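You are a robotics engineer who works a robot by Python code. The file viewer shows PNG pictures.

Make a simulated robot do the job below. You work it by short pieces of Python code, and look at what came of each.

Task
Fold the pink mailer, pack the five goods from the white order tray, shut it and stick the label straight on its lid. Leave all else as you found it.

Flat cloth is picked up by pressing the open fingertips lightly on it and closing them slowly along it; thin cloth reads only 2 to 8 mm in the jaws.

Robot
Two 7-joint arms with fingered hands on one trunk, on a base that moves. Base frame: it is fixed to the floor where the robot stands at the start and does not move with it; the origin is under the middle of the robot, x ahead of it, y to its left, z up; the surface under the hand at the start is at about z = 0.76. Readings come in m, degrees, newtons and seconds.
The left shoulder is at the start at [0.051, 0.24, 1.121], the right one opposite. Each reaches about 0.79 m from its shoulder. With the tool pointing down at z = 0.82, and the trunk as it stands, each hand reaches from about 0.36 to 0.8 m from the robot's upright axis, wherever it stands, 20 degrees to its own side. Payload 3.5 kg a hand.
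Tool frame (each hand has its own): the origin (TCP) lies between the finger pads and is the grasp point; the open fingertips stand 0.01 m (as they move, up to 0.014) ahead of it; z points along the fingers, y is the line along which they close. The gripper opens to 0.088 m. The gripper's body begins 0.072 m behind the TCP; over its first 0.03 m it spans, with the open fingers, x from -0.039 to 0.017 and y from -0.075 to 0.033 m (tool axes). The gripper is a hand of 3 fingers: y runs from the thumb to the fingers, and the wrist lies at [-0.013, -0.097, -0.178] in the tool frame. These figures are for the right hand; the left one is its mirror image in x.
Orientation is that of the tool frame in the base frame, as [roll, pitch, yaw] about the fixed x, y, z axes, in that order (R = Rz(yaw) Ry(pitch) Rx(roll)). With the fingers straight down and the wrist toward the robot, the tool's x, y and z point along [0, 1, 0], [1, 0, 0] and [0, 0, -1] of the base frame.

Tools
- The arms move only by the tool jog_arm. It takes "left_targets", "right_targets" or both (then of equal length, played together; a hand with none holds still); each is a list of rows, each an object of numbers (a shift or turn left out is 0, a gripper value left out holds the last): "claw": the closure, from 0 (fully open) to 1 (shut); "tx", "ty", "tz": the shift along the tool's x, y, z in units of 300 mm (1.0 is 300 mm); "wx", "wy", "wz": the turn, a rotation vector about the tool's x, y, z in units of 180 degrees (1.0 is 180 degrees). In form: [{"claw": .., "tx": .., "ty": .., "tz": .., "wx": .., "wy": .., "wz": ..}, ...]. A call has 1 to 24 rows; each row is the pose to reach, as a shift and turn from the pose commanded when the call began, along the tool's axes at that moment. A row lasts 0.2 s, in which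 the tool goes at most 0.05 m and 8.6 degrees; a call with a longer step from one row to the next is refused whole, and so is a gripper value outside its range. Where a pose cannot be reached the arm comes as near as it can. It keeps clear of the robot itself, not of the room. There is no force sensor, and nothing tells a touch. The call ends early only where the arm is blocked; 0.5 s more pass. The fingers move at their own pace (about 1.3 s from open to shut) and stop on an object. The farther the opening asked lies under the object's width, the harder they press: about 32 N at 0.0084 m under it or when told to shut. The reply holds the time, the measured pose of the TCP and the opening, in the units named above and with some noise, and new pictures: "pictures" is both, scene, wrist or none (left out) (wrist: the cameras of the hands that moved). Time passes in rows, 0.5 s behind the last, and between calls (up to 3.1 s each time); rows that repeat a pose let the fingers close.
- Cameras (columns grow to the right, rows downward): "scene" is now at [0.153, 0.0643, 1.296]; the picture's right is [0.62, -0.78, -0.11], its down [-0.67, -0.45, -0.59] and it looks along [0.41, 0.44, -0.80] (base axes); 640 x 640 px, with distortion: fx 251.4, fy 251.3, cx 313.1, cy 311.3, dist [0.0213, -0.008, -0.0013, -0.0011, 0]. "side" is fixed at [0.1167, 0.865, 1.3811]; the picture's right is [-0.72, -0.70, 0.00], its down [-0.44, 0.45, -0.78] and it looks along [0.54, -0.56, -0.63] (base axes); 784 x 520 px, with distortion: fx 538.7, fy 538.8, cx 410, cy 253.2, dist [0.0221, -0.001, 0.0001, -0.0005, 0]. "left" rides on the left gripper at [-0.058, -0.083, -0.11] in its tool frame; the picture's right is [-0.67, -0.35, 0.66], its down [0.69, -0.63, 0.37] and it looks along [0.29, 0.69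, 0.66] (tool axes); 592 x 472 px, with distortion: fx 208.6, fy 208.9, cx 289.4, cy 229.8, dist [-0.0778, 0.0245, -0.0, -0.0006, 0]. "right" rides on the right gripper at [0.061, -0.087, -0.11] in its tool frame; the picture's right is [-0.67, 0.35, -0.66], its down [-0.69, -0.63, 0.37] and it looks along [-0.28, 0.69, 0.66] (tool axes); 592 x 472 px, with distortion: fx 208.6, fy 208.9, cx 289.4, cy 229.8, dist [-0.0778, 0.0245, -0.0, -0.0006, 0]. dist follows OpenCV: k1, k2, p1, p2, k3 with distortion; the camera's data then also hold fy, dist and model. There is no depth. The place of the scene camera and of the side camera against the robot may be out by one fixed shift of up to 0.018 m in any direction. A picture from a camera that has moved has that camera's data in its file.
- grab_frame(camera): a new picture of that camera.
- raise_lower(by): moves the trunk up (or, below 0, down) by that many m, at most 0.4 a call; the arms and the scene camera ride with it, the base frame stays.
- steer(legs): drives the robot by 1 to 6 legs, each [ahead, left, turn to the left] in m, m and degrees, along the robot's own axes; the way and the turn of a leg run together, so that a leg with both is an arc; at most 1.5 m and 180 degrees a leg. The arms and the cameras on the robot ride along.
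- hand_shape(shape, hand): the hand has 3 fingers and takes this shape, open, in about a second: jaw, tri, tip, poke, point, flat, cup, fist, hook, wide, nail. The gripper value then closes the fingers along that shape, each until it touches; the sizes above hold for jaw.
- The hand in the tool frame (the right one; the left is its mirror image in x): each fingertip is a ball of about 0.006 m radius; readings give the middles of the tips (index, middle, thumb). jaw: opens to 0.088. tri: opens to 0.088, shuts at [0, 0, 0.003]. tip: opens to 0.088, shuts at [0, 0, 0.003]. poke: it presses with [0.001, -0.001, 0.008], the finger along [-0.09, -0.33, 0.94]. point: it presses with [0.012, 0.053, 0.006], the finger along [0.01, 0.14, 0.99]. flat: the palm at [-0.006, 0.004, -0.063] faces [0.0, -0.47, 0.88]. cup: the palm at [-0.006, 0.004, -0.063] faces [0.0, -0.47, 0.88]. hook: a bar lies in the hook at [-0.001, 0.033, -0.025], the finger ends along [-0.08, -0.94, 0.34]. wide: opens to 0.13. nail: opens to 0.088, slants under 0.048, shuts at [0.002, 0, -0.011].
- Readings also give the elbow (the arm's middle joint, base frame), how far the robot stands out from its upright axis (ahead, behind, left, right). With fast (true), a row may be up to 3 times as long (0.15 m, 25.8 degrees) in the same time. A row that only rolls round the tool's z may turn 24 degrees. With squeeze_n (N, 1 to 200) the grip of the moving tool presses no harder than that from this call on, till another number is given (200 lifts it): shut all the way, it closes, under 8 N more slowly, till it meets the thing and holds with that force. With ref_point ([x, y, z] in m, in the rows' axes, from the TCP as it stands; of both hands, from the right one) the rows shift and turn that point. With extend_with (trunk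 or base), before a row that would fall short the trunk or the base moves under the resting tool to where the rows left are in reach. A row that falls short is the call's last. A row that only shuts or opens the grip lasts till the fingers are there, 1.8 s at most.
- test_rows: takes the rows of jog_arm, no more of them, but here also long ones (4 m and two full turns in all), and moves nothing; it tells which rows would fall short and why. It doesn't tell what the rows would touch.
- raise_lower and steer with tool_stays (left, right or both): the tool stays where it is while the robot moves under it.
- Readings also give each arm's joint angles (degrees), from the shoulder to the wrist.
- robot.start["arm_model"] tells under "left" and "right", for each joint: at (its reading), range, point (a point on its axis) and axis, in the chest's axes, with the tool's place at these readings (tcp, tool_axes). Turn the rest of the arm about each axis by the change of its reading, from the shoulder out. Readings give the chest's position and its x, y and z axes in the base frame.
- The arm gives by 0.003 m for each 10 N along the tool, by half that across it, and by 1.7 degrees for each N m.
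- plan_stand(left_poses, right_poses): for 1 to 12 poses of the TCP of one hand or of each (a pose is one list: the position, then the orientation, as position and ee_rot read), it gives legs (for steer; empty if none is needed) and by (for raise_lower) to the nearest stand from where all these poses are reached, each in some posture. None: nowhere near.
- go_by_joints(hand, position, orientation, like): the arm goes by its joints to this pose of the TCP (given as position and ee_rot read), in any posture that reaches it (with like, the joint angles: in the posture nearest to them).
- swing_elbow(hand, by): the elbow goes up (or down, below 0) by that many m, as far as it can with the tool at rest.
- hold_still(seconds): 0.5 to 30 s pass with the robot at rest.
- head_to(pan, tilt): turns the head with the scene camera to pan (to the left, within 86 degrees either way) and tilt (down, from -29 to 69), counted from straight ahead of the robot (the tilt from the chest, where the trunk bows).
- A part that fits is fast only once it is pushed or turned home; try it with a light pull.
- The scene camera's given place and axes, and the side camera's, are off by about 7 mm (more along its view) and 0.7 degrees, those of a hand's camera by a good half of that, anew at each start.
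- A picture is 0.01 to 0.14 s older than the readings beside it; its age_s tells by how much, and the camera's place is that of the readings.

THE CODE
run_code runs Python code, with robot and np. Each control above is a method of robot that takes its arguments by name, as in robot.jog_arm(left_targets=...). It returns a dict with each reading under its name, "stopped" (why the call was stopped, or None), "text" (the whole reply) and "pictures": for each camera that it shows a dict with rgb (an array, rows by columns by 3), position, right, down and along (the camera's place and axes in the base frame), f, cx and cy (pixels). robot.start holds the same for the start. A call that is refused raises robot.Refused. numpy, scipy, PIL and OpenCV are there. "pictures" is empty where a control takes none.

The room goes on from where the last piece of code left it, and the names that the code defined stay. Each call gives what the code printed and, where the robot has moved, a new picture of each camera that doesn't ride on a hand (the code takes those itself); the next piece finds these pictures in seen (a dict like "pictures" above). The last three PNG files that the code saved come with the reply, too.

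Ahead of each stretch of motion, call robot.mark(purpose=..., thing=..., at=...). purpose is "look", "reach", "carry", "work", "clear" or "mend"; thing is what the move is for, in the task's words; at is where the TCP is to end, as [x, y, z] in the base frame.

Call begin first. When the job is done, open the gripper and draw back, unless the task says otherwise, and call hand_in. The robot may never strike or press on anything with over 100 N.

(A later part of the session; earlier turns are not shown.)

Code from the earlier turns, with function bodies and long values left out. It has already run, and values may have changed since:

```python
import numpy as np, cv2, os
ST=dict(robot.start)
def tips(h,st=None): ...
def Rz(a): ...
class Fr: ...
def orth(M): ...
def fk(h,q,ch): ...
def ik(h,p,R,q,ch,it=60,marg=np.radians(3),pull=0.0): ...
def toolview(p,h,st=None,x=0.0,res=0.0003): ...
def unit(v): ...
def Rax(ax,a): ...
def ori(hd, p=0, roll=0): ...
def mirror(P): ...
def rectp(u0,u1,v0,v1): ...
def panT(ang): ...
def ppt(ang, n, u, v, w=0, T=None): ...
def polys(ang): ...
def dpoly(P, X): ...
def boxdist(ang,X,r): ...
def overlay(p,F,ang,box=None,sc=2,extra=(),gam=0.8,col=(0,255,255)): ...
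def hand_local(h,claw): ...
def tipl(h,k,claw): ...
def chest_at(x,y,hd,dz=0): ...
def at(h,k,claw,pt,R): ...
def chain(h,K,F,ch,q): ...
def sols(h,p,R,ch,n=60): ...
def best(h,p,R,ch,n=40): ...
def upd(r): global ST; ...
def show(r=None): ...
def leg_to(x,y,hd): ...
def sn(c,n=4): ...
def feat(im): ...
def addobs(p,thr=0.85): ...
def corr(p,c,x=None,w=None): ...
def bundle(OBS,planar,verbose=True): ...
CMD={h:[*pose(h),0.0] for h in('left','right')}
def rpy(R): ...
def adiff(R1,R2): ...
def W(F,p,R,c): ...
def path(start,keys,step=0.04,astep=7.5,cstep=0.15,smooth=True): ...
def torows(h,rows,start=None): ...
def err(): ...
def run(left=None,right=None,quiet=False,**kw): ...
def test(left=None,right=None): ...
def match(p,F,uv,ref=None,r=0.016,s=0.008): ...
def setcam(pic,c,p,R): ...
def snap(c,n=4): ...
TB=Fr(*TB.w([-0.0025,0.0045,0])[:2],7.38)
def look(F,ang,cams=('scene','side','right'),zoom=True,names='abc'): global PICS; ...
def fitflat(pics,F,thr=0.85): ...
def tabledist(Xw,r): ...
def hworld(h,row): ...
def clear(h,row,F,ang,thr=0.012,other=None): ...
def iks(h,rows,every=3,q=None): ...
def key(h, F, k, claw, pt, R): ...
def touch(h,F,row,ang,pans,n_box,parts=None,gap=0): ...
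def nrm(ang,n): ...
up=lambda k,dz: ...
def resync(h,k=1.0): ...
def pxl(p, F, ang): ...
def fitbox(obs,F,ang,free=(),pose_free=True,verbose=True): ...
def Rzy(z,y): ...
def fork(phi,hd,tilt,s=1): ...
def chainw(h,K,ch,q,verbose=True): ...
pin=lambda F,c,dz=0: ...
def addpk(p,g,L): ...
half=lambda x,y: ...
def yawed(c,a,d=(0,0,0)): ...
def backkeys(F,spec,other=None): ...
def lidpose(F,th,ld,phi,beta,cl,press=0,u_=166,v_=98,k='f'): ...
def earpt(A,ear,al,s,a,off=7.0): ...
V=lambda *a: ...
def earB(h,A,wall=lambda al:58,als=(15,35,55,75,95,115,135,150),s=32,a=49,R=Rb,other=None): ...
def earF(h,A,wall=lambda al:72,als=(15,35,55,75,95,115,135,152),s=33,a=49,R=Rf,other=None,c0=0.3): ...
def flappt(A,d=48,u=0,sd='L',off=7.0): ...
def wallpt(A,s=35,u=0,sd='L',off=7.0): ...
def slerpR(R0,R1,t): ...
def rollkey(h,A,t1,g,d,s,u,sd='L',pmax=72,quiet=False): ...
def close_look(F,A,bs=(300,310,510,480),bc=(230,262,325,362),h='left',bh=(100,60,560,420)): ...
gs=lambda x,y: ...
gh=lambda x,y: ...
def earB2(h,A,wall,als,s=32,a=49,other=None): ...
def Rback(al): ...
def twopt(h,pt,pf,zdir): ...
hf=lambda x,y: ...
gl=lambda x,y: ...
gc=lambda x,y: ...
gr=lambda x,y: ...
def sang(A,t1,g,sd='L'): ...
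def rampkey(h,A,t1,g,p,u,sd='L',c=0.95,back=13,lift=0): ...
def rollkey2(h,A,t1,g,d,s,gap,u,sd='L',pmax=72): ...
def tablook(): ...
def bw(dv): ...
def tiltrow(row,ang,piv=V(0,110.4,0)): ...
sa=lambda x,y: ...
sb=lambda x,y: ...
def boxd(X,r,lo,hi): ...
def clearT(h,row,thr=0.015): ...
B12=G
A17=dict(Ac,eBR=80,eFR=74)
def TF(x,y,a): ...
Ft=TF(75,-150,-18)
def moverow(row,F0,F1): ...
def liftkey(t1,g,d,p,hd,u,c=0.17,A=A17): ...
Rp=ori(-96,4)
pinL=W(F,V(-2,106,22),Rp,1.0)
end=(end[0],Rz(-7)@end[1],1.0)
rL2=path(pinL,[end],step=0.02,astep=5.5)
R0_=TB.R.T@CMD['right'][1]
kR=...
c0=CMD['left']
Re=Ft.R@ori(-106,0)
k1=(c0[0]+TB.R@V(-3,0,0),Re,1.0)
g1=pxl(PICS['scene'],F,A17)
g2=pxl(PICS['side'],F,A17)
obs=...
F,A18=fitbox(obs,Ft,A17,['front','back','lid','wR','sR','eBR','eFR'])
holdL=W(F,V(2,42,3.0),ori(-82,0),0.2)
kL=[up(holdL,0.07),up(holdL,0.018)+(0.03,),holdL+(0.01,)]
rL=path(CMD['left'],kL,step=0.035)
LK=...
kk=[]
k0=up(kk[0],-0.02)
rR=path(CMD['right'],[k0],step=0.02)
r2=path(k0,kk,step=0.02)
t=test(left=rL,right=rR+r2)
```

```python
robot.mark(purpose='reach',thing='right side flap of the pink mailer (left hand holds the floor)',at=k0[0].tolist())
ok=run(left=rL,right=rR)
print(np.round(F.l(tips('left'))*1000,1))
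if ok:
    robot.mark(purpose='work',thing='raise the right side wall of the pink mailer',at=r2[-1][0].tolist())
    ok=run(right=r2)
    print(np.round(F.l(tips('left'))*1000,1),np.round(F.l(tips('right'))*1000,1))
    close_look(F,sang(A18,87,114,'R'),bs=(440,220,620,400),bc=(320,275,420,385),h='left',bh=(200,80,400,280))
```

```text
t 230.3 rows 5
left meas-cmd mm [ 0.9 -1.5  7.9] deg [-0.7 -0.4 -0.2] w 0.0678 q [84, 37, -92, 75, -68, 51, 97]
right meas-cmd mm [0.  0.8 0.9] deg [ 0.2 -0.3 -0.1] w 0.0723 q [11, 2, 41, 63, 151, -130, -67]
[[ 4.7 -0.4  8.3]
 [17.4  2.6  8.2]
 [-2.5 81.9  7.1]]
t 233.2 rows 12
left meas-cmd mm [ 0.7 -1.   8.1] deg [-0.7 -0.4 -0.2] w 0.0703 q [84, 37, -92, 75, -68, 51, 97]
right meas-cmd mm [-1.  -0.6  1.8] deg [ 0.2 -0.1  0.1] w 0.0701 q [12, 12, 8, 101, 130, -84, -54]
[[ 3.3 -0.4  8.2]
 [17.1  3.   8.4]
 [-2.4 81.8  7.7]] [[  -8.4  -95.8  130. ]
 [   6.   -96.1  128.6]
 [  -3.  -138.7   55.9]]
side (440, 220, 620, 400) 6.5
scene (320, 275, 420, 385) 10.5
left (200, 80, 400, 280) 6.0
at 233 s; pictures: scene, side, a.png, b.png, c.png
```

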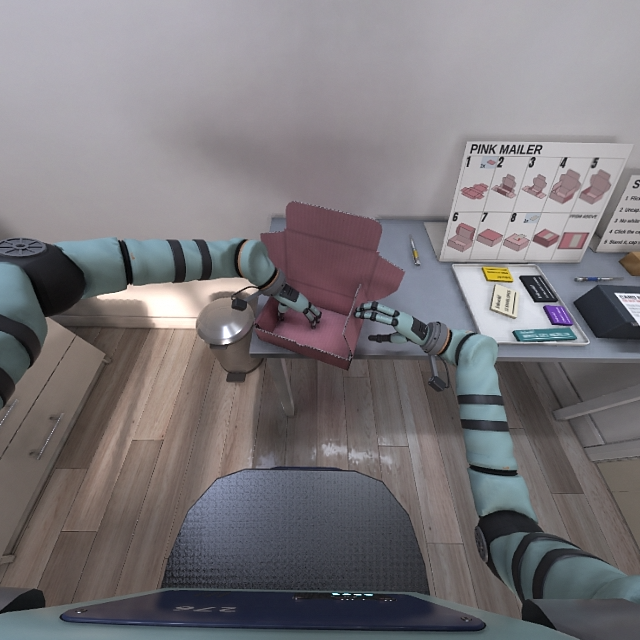

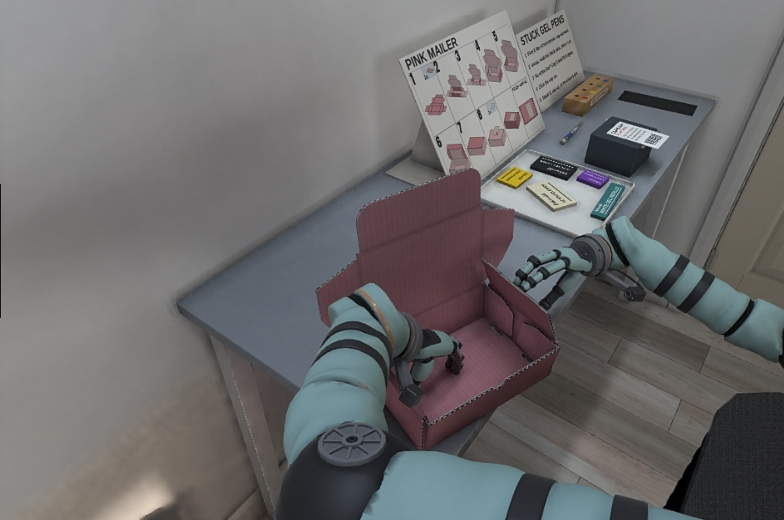

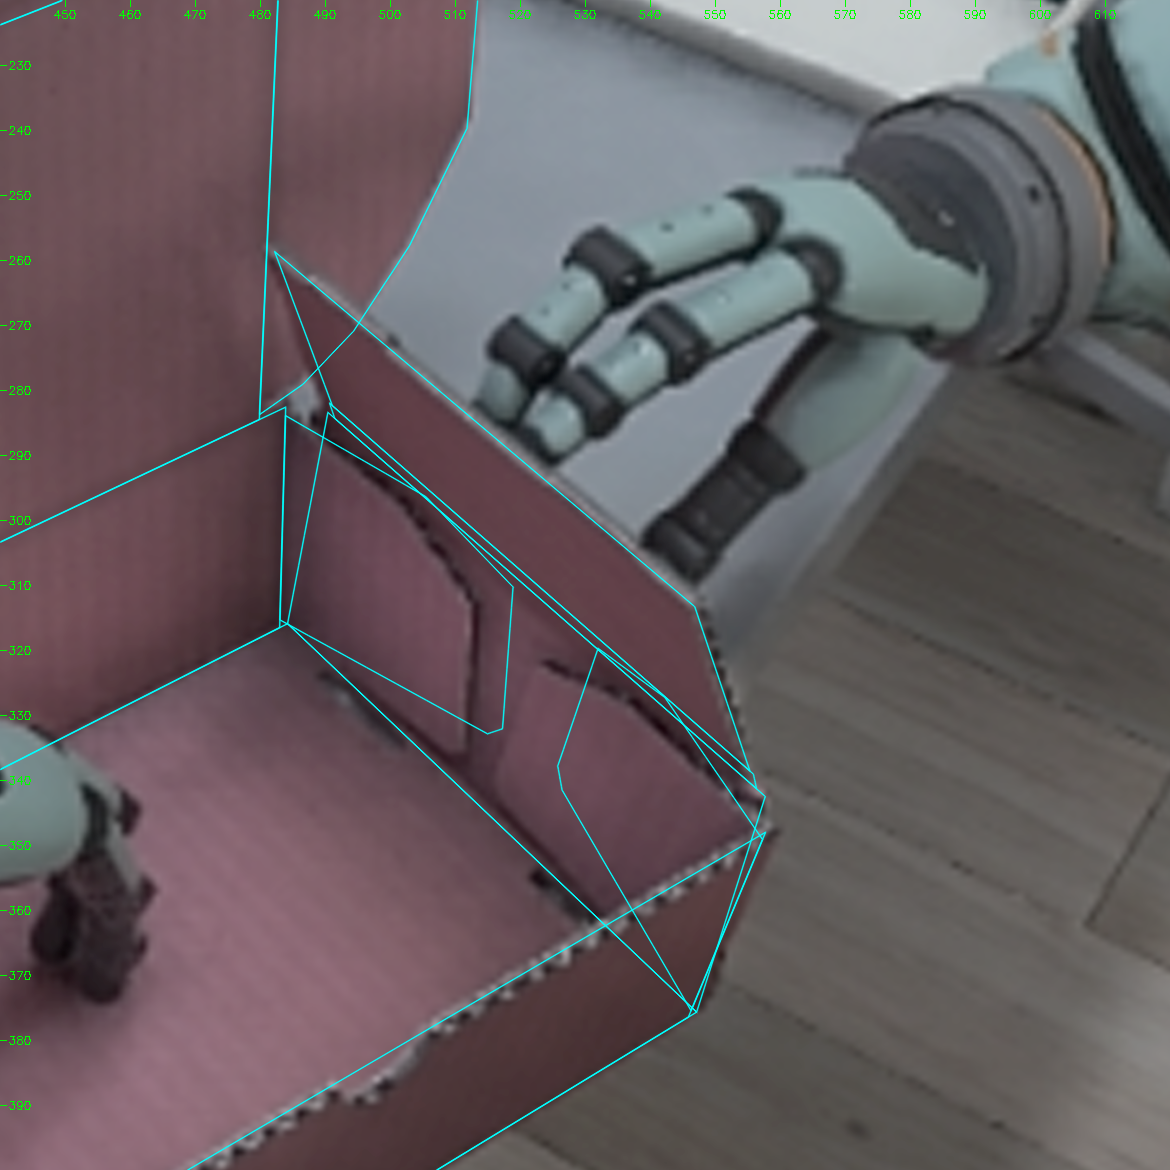

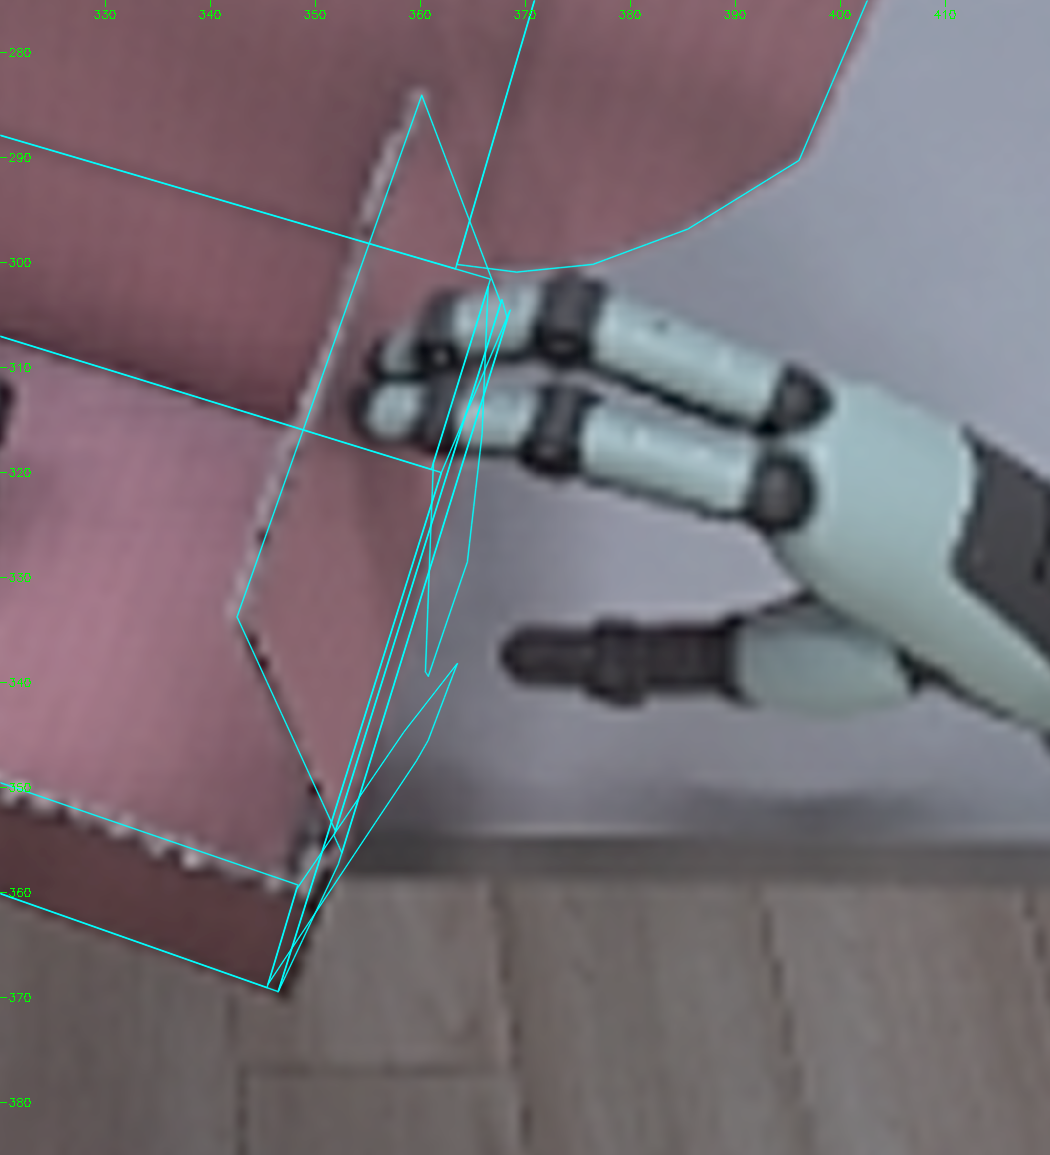

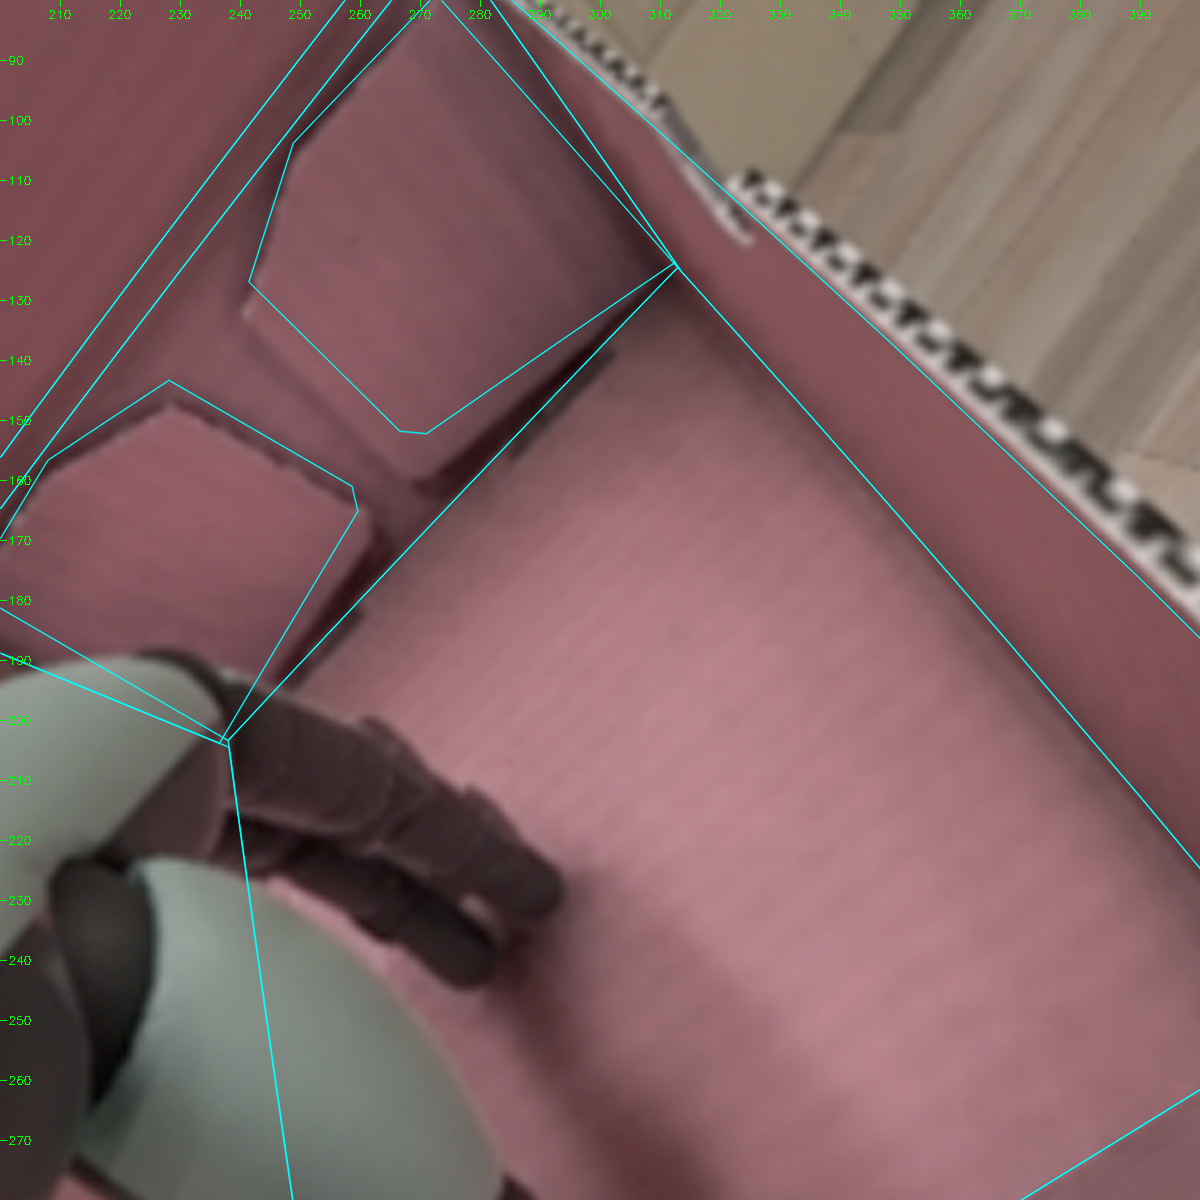

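```python
A18.update(eBR=90,eFR=90)
kk=[]
for x in [(90,132,52,53,90,0),(90,152,50,45,90,0),(90,174,47,35,90,0)]:
    k,a=liftkey(*x,A=A18);kk.append(k);print(x[:2],clear('right',k,F,a,0.02,other=holdL))
r2=path(CMD['right'],kk,step=0.011,astep=5)
robot.mark(purpose='work',thing='roll the right inner flap of the pink mailer over the ears',at=r2[-1][0].tolist())
ok=run(right=r2)
print(np.round(F.l(tips('left'))*1000,1),np.round(F.l(tips('right'))*1000,1))
close_look(F,sang(A18,90,174,'R'),bs=(440,240,600,400),bc=(320,285,400,380),h='left',bh=(130,20,350,240))
```

```text
(90, 132) thb/eBR 17, thb/eFR 15, thb/sR 11, thb/tR 18, idx/iR 0, mid/iR -0
(90, 152) thb/eBR 13, thb/eFR 11, thb/sR 8, thb/tR 15, idx/iR 0, mid/iR -0
(90, 174) thb/eBR 16, thb/eFR 14, thb/sR 11, thb/tR 18, idx/iR 0, mid/iR -0
t 234.9 rows 6
left meas-cmd mm [2.2 0.4 8.3] deg [-1.1 -0.4 -0.1] w 0.0694 q [84, 37, -91, 75, -68, 51, 97]
right meas-cmd mm [-1.2  1.4  1.2] deg [ 0.2 -0.3  0.1] w 0.0727 q [16, 19, -3, 107, 103, -80, -35]
[[ 4.5  1.3  8.6]
 [18.2  3.4  9.8]
 [-1.9 85.5  8.7]] [[  -9.1  -56.    84.9]
 [   6.1  -55.    86.3]
 [  -3.6 -126.1   35.8]]
side (440, 240, 600, 400) 7.5
scene (320, 285, 400, 380) 12.5
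left (130, 20, 350, 240) 5.0
at 235 s; pictures: scene, side, a.png, b.png, c.png
```

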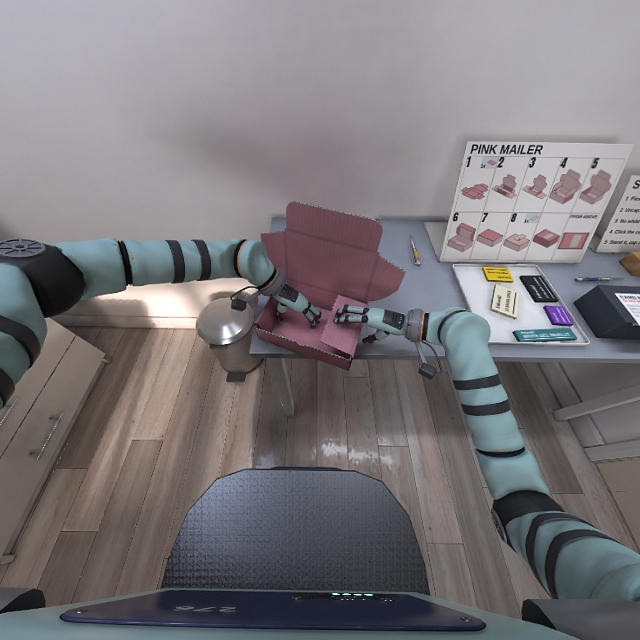

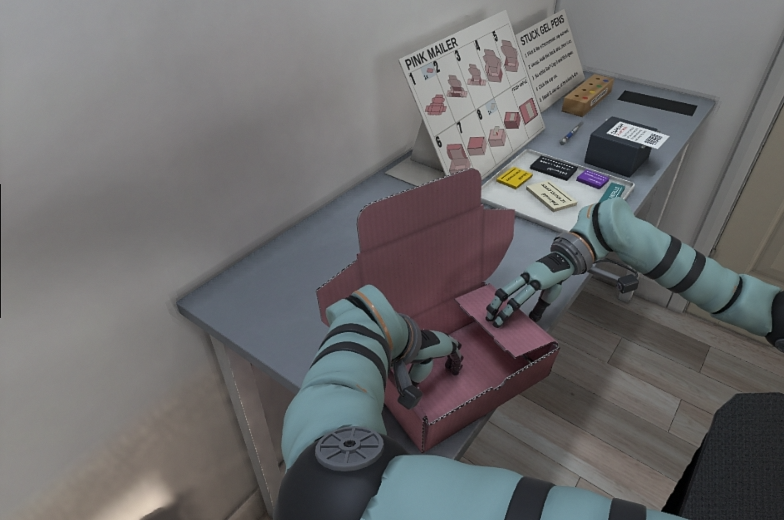

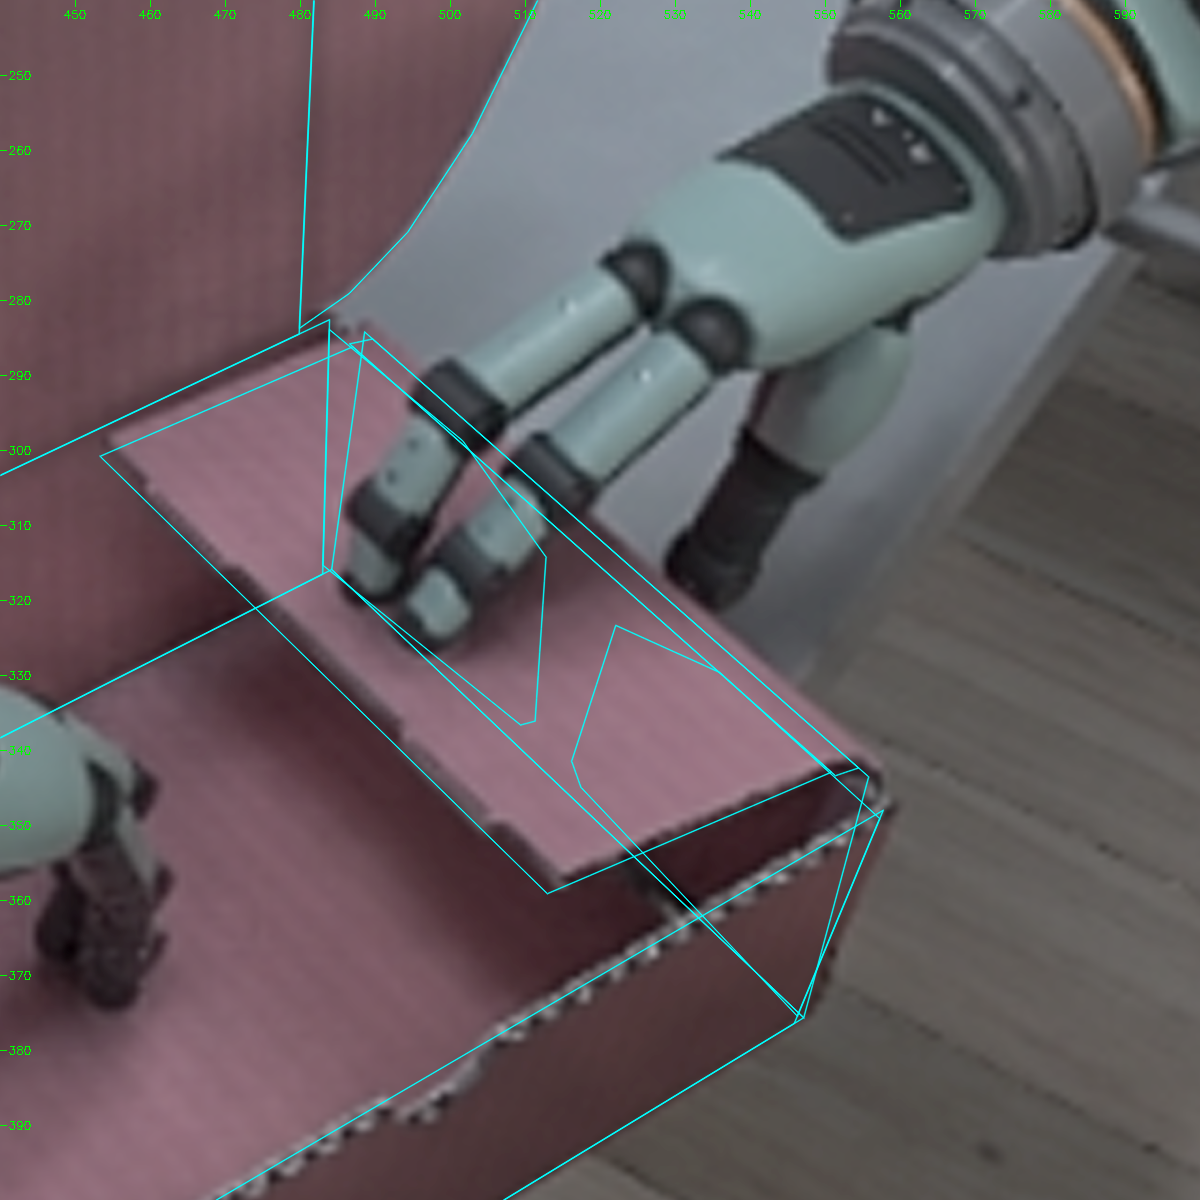

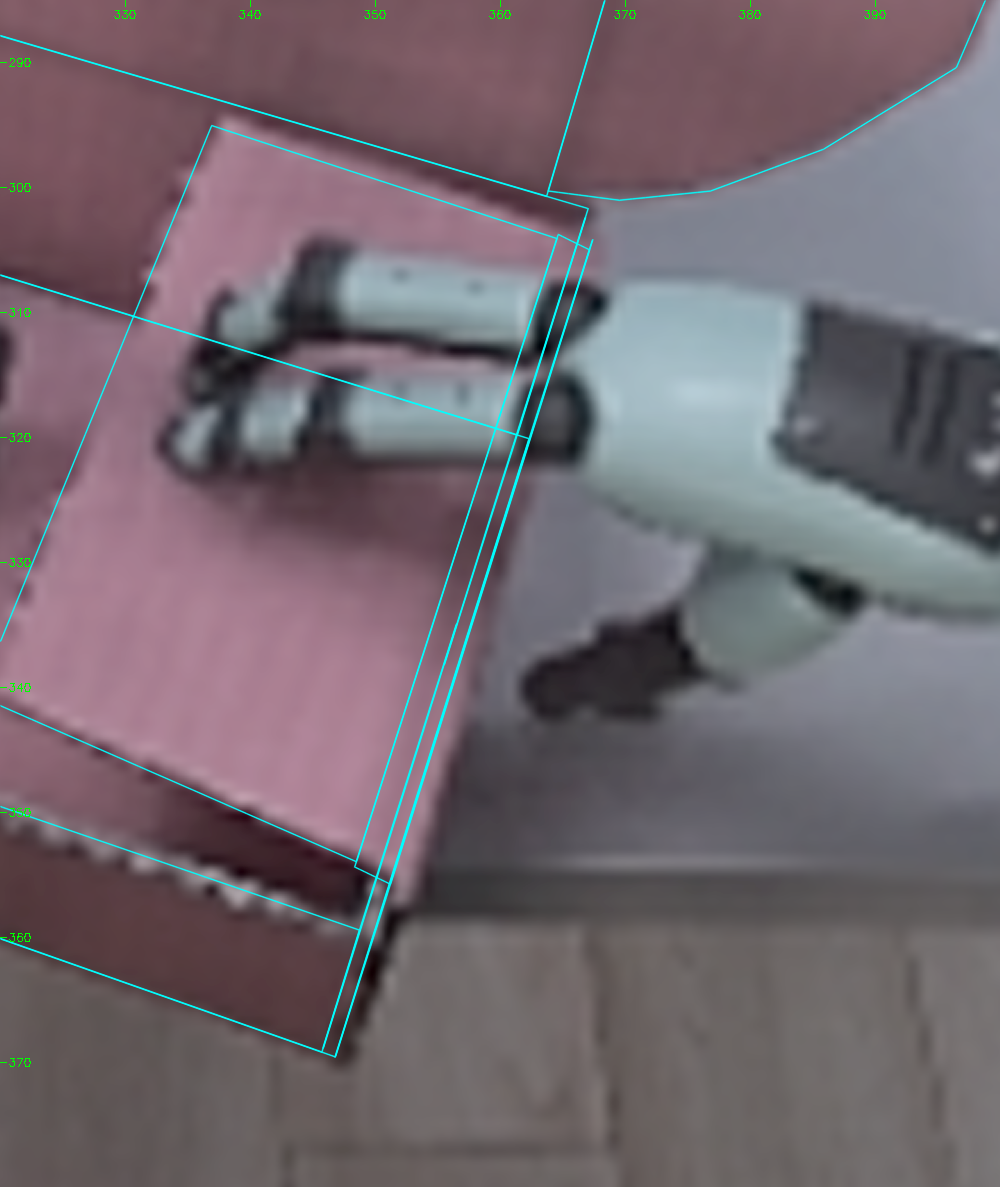

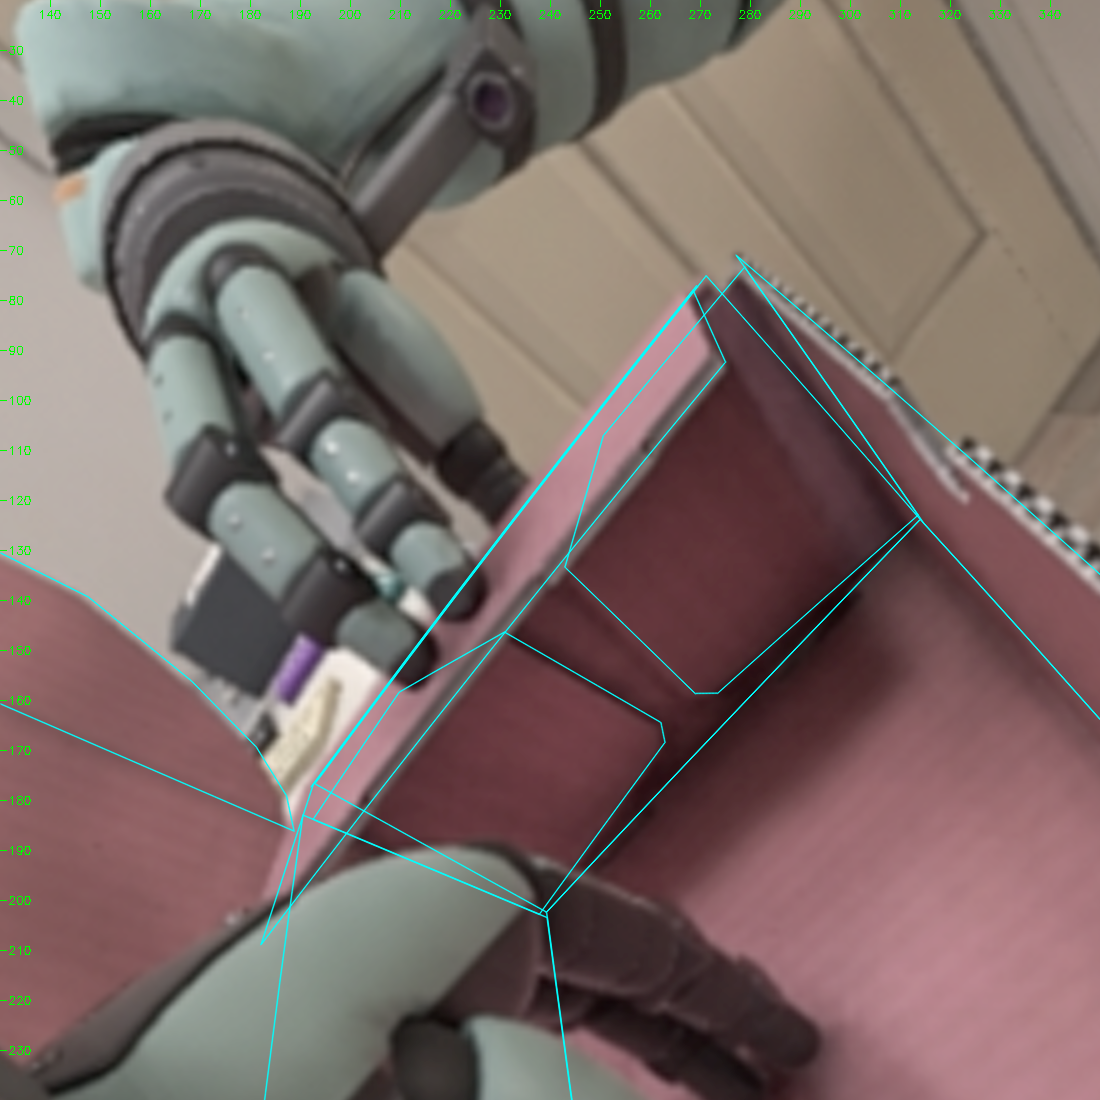

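```python
kk=[rollkey2('right',A18,*x,1,'R') for x in [(90,192,46,33,8),(90,210,48,30,5),(90,228,51,26,3),(90,244,53,21,2)]]
r2=path(CMD['right'],kk,step=0.008,astep=5,cstep=0.07)
kk2=[W(F,V(1,-101,17.5),ori(90,2),0.8),W(F,V(1,-103,16.5),ori(90,2),0.95),W(F,V(1,-105,16.5),ori(90,2),1.0),W(F,V(1,-106,16.5),ori(90,2),1.0)]
kk2+=[kk2[-1]]*3
print(np.round(F.l(r2[-1][0])*1000,1),r2[-1][2],clear('right',kk2[-1],F,sang(A18,90,270,'R'),0.01,other=holdL))
robot.mark(purpose='work',thing='fold the right inner flap of the pink mailer down and lock it',at=kk2[-1][0].tolist())
ok=run(right=r2+kk2)
print(np.round(F.l(tips('left'))*1000,1),np.round(F.l(tips('right'))*1000,1),np.round(np.array(ST['right_fingertips'])*1000,1))
A19=sang(A18,90,270,'R');A19.update(tR=90,iR=90)
close_look(F,None,bs=(440,240,600,400),bc=(320,285,400,380),h='left',bh=(170,60,350,240))
```

```text
(90, 192) p 28 c 0.27 [  1. -57.  69.] [   1. -124.   34.] idx/iR 0, mid/iR -0
(90, 210) p 20 c 0.37 [  1. -58.  53.] [   1. -122.   31.] thb/sR 5, idx/iR -0, mid/iR 0
(90, 228) p 12 c 0.49 [  1. -64.  38.] [   1. -120.   27.] thb/sR 3, thb/tR 3, idx/iR -0, mid/iR 0
(90, 244) p 6 c 0.63 [  1. -73.  26.] [   1. -118.   22.] thb/sR 1, thb/tR 1, idx/iR -0, mid/iR 0
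[ -1.  -95.8  26.4] 0.6280085410358063 idx/floor 6, mid/floor 6, thb/floor 6, idx/eBR 5, mid/eBR 0, thb/eBR 1, idx/eFR 0, mid/eFR 10, thb/eFR 2, idx/sR 3, mid/sR 3, palm/sR 10, thb/sR -4, palm/tR 7, thb/tR 5, idx/iR -4, mid/iR -4, palm/iR 7, thb/iR 3, idx/table 8, mid/table 8, thb/table 7
t 238.3 rows 14
left meas-cmd mm [ 0.9 -0.2  8.3] deg [-0.7 -0.4 -0.2] w 0.0711 q [84, 37, -91, 75, -68, 51, 97]
right meas-cmd mm [-1.8 -2.4 -0.2] deg [-0.2 -0.4  0. ] w 0.0172 q [28, 28, -19, 108, 85, -95, -5]
[[ 3.3  0.4  8.4]
 [16.9  1.5  9.5]
 [-3.3 82.6  7.6]] [[  -5.4  -97.8   14.3]
 [   9.4  -97.4   14.4]
 [  -1.1 -118.3   15.3]] [[ 5.1 10.9  2.3]
 [-9.7 11.3  2.3]
 [ 0.8 -9.6  0.7]]
side (440, 240, 600, 400) 7.5
scene (320, 285, 400, 380) 12.5
left (170, 60, 350, 240) 6.5
at 238 s; pictures: scene, side, a.png, b.png, c.png
```

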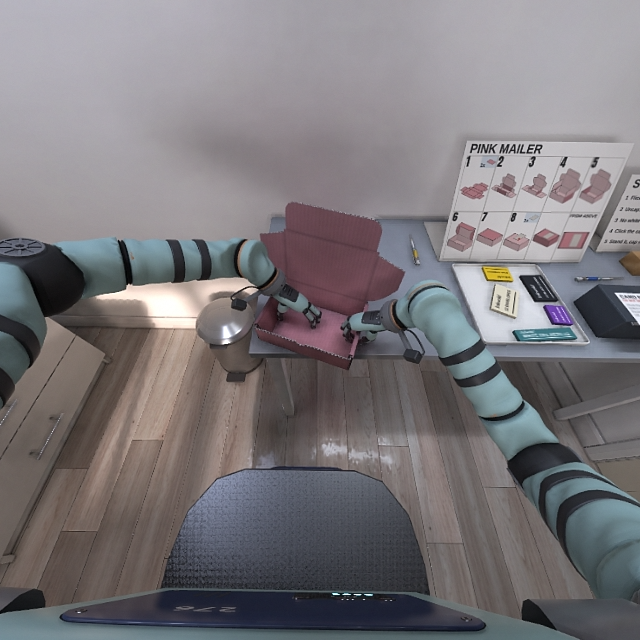

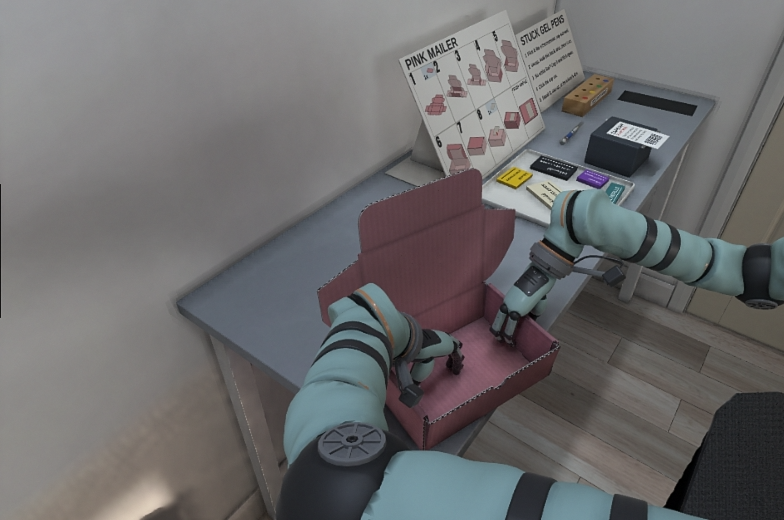

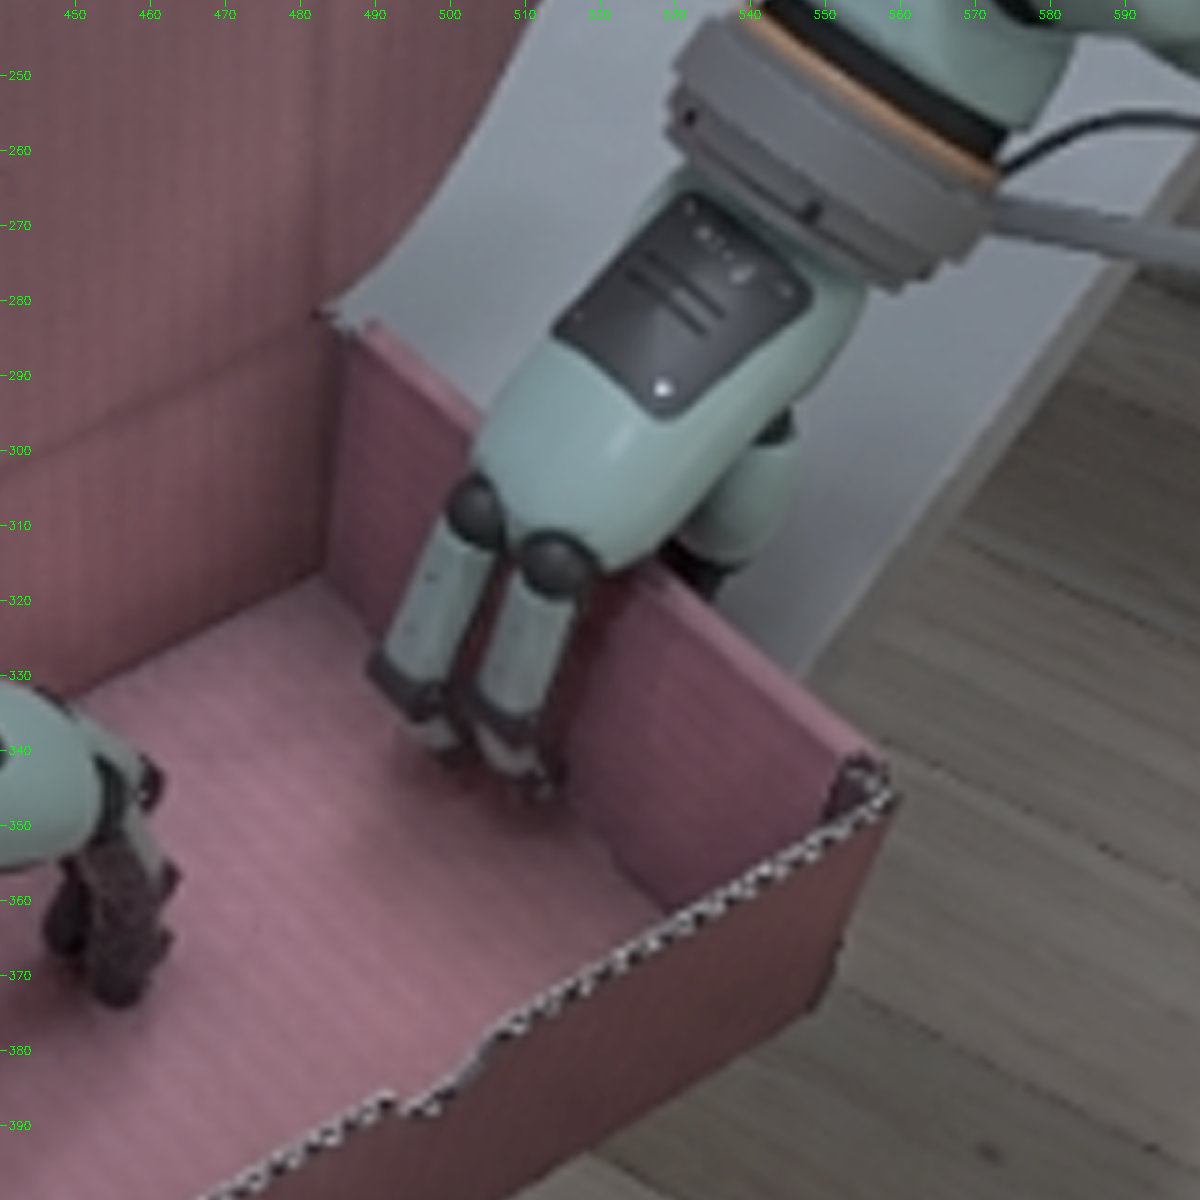

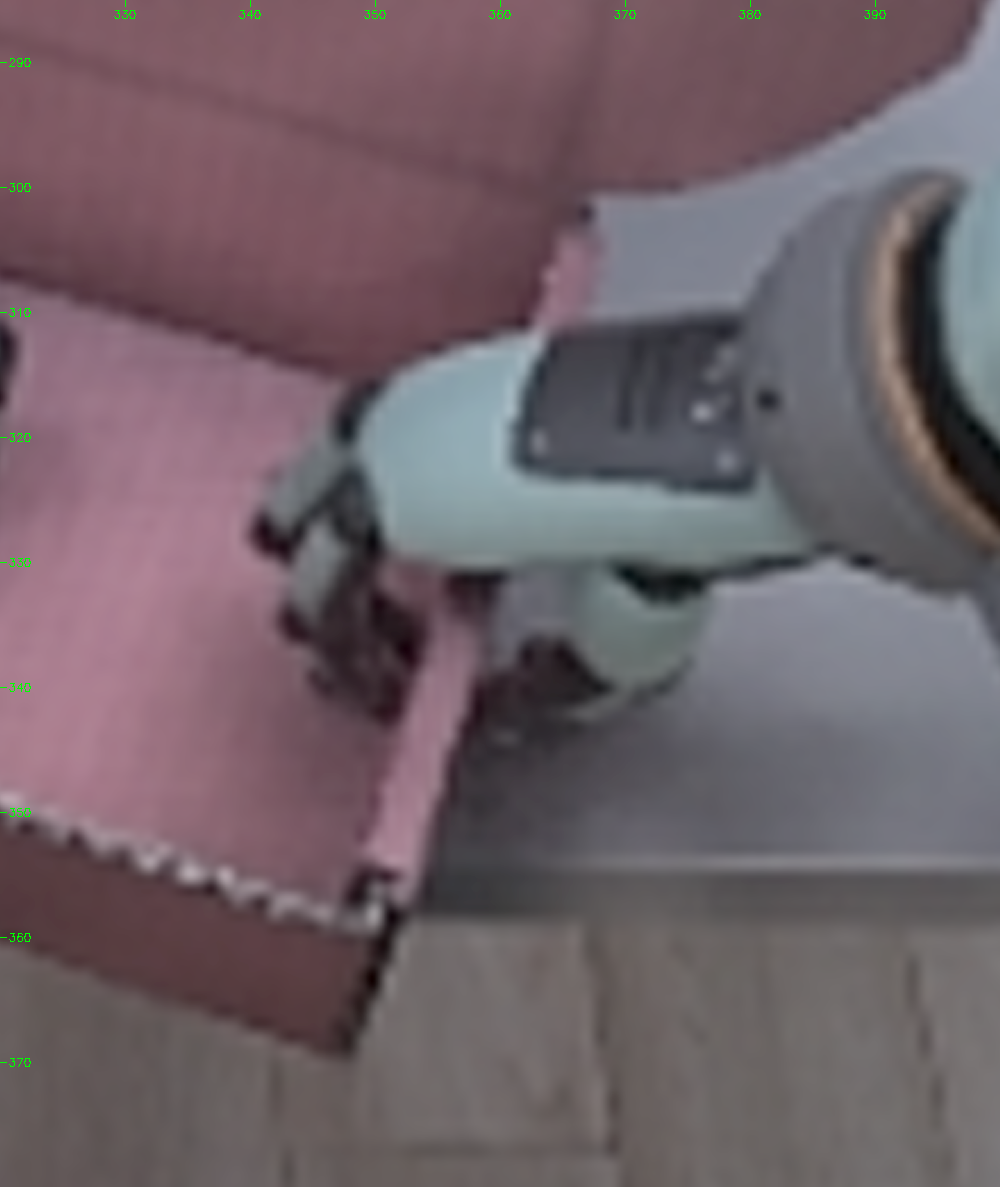

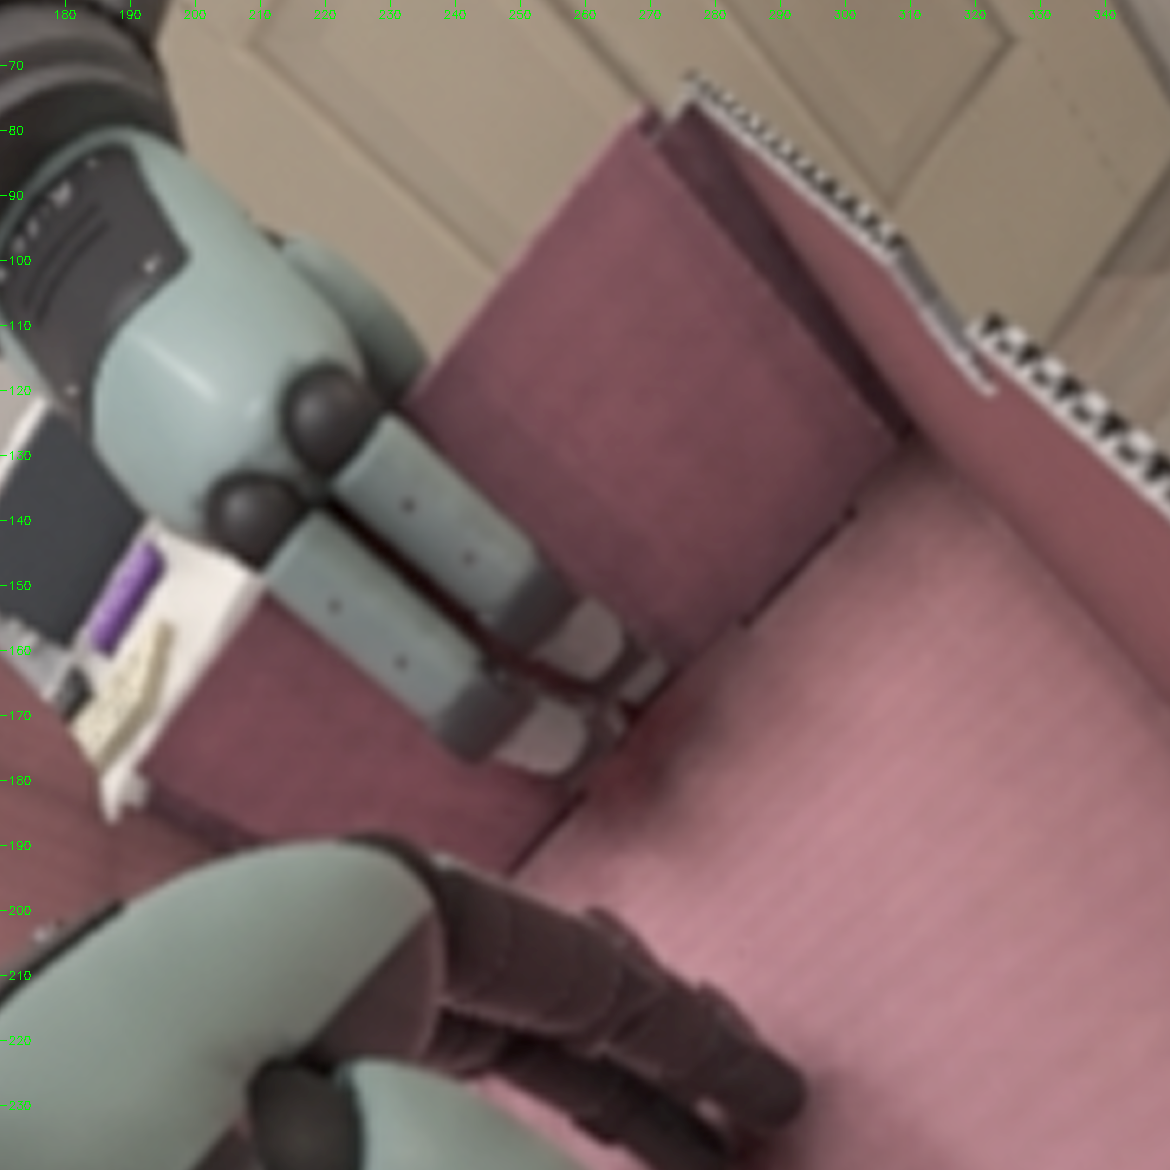

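```python
print(np.round(np.array(ST['right_fingertips'])*1000,1))
cR=tuple(CMD['right']);cR=(cR[0]+F.R@V(0,-1,1),cR[1],1.0)
cL=up(tuple(CMD['left']),0.016)
rL=[up(tuple(CMD['left']),0.008),cL];rR=[cR,cR]
for s in (0.15,0.38,0.62,0.85,1.0):
    Fs=TF(65.4+s*(100-65.4),-148.8+s*(-153+148.8),-20+s*20)
    rR.append(moverow(cR,F,Fs));rL.append(moverow(cL,F,TF(65.4+s*(100-65.4)+3*s,-148.8+s*(-153+148.8),-20+s*12)))
t=test(left=rL,right=rR)
x0,y0,h0=ST['robot x, y, heading'];tgt=np.array([x0,y0,0])+TB.R@V(15,-188,0)
leg=leg_to(tgt[0],tgt[1],TB.a);print(leg)
if 'every row' in t['text']:
    robot.mark(purpose='carry',thing='pink mailer, onto the table and beside the order tray',at=(rR[-1][0]+TB.R@V(15,-188,0)).tolist())
    ok=run(left=rL,right=rR)
    print(np.round(np.array(ST['right_fingertips'])*1000,1))
    F=Fs
    look(F,A19,['scene','side'],names='ab')
```

```text
[[ 5.1 10.9  2.3]
 [-9.7 11.3  2.3]
 [ 0.8 -9.6  0.7]]
every row is in reach
left fingertips at the last pose, as now bent (base frame): [[0.445, 0.459, 0.778], [0.459, 0.46, 0.778], [0.44, 0.542, 0.778]]
right fingertips at the last pose, as now bent (base frame): [[0.447, 0.359, 0.776], [0.46, 0.363, 0.777], [0.453, 0.343, 0.777]]
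[0.015295297372429913, -0.18797628343127035, 0.17999999999999972]
t 241.0 rows 7
left meas-cmd mm [1.1 0.1 1.9] deg [ 0.2 -0.1 -0.1] w 0.0699 q [86, 38, -93, 74, -69, 44, 112]
right meas-cmd mm [ 0.9 -1.1  0.2] deg [-0.1 -0.  -0.3] w 0.0072 q [45, 28, -20, 81, 103, -102, -29]
[[ 6.3  9.9  3.2]
 [-6.9  9.5  1.9]
 [ 1.8 -5.3  0.4]]
at 241 s; pictures: scene, side, a.png, b.png
```

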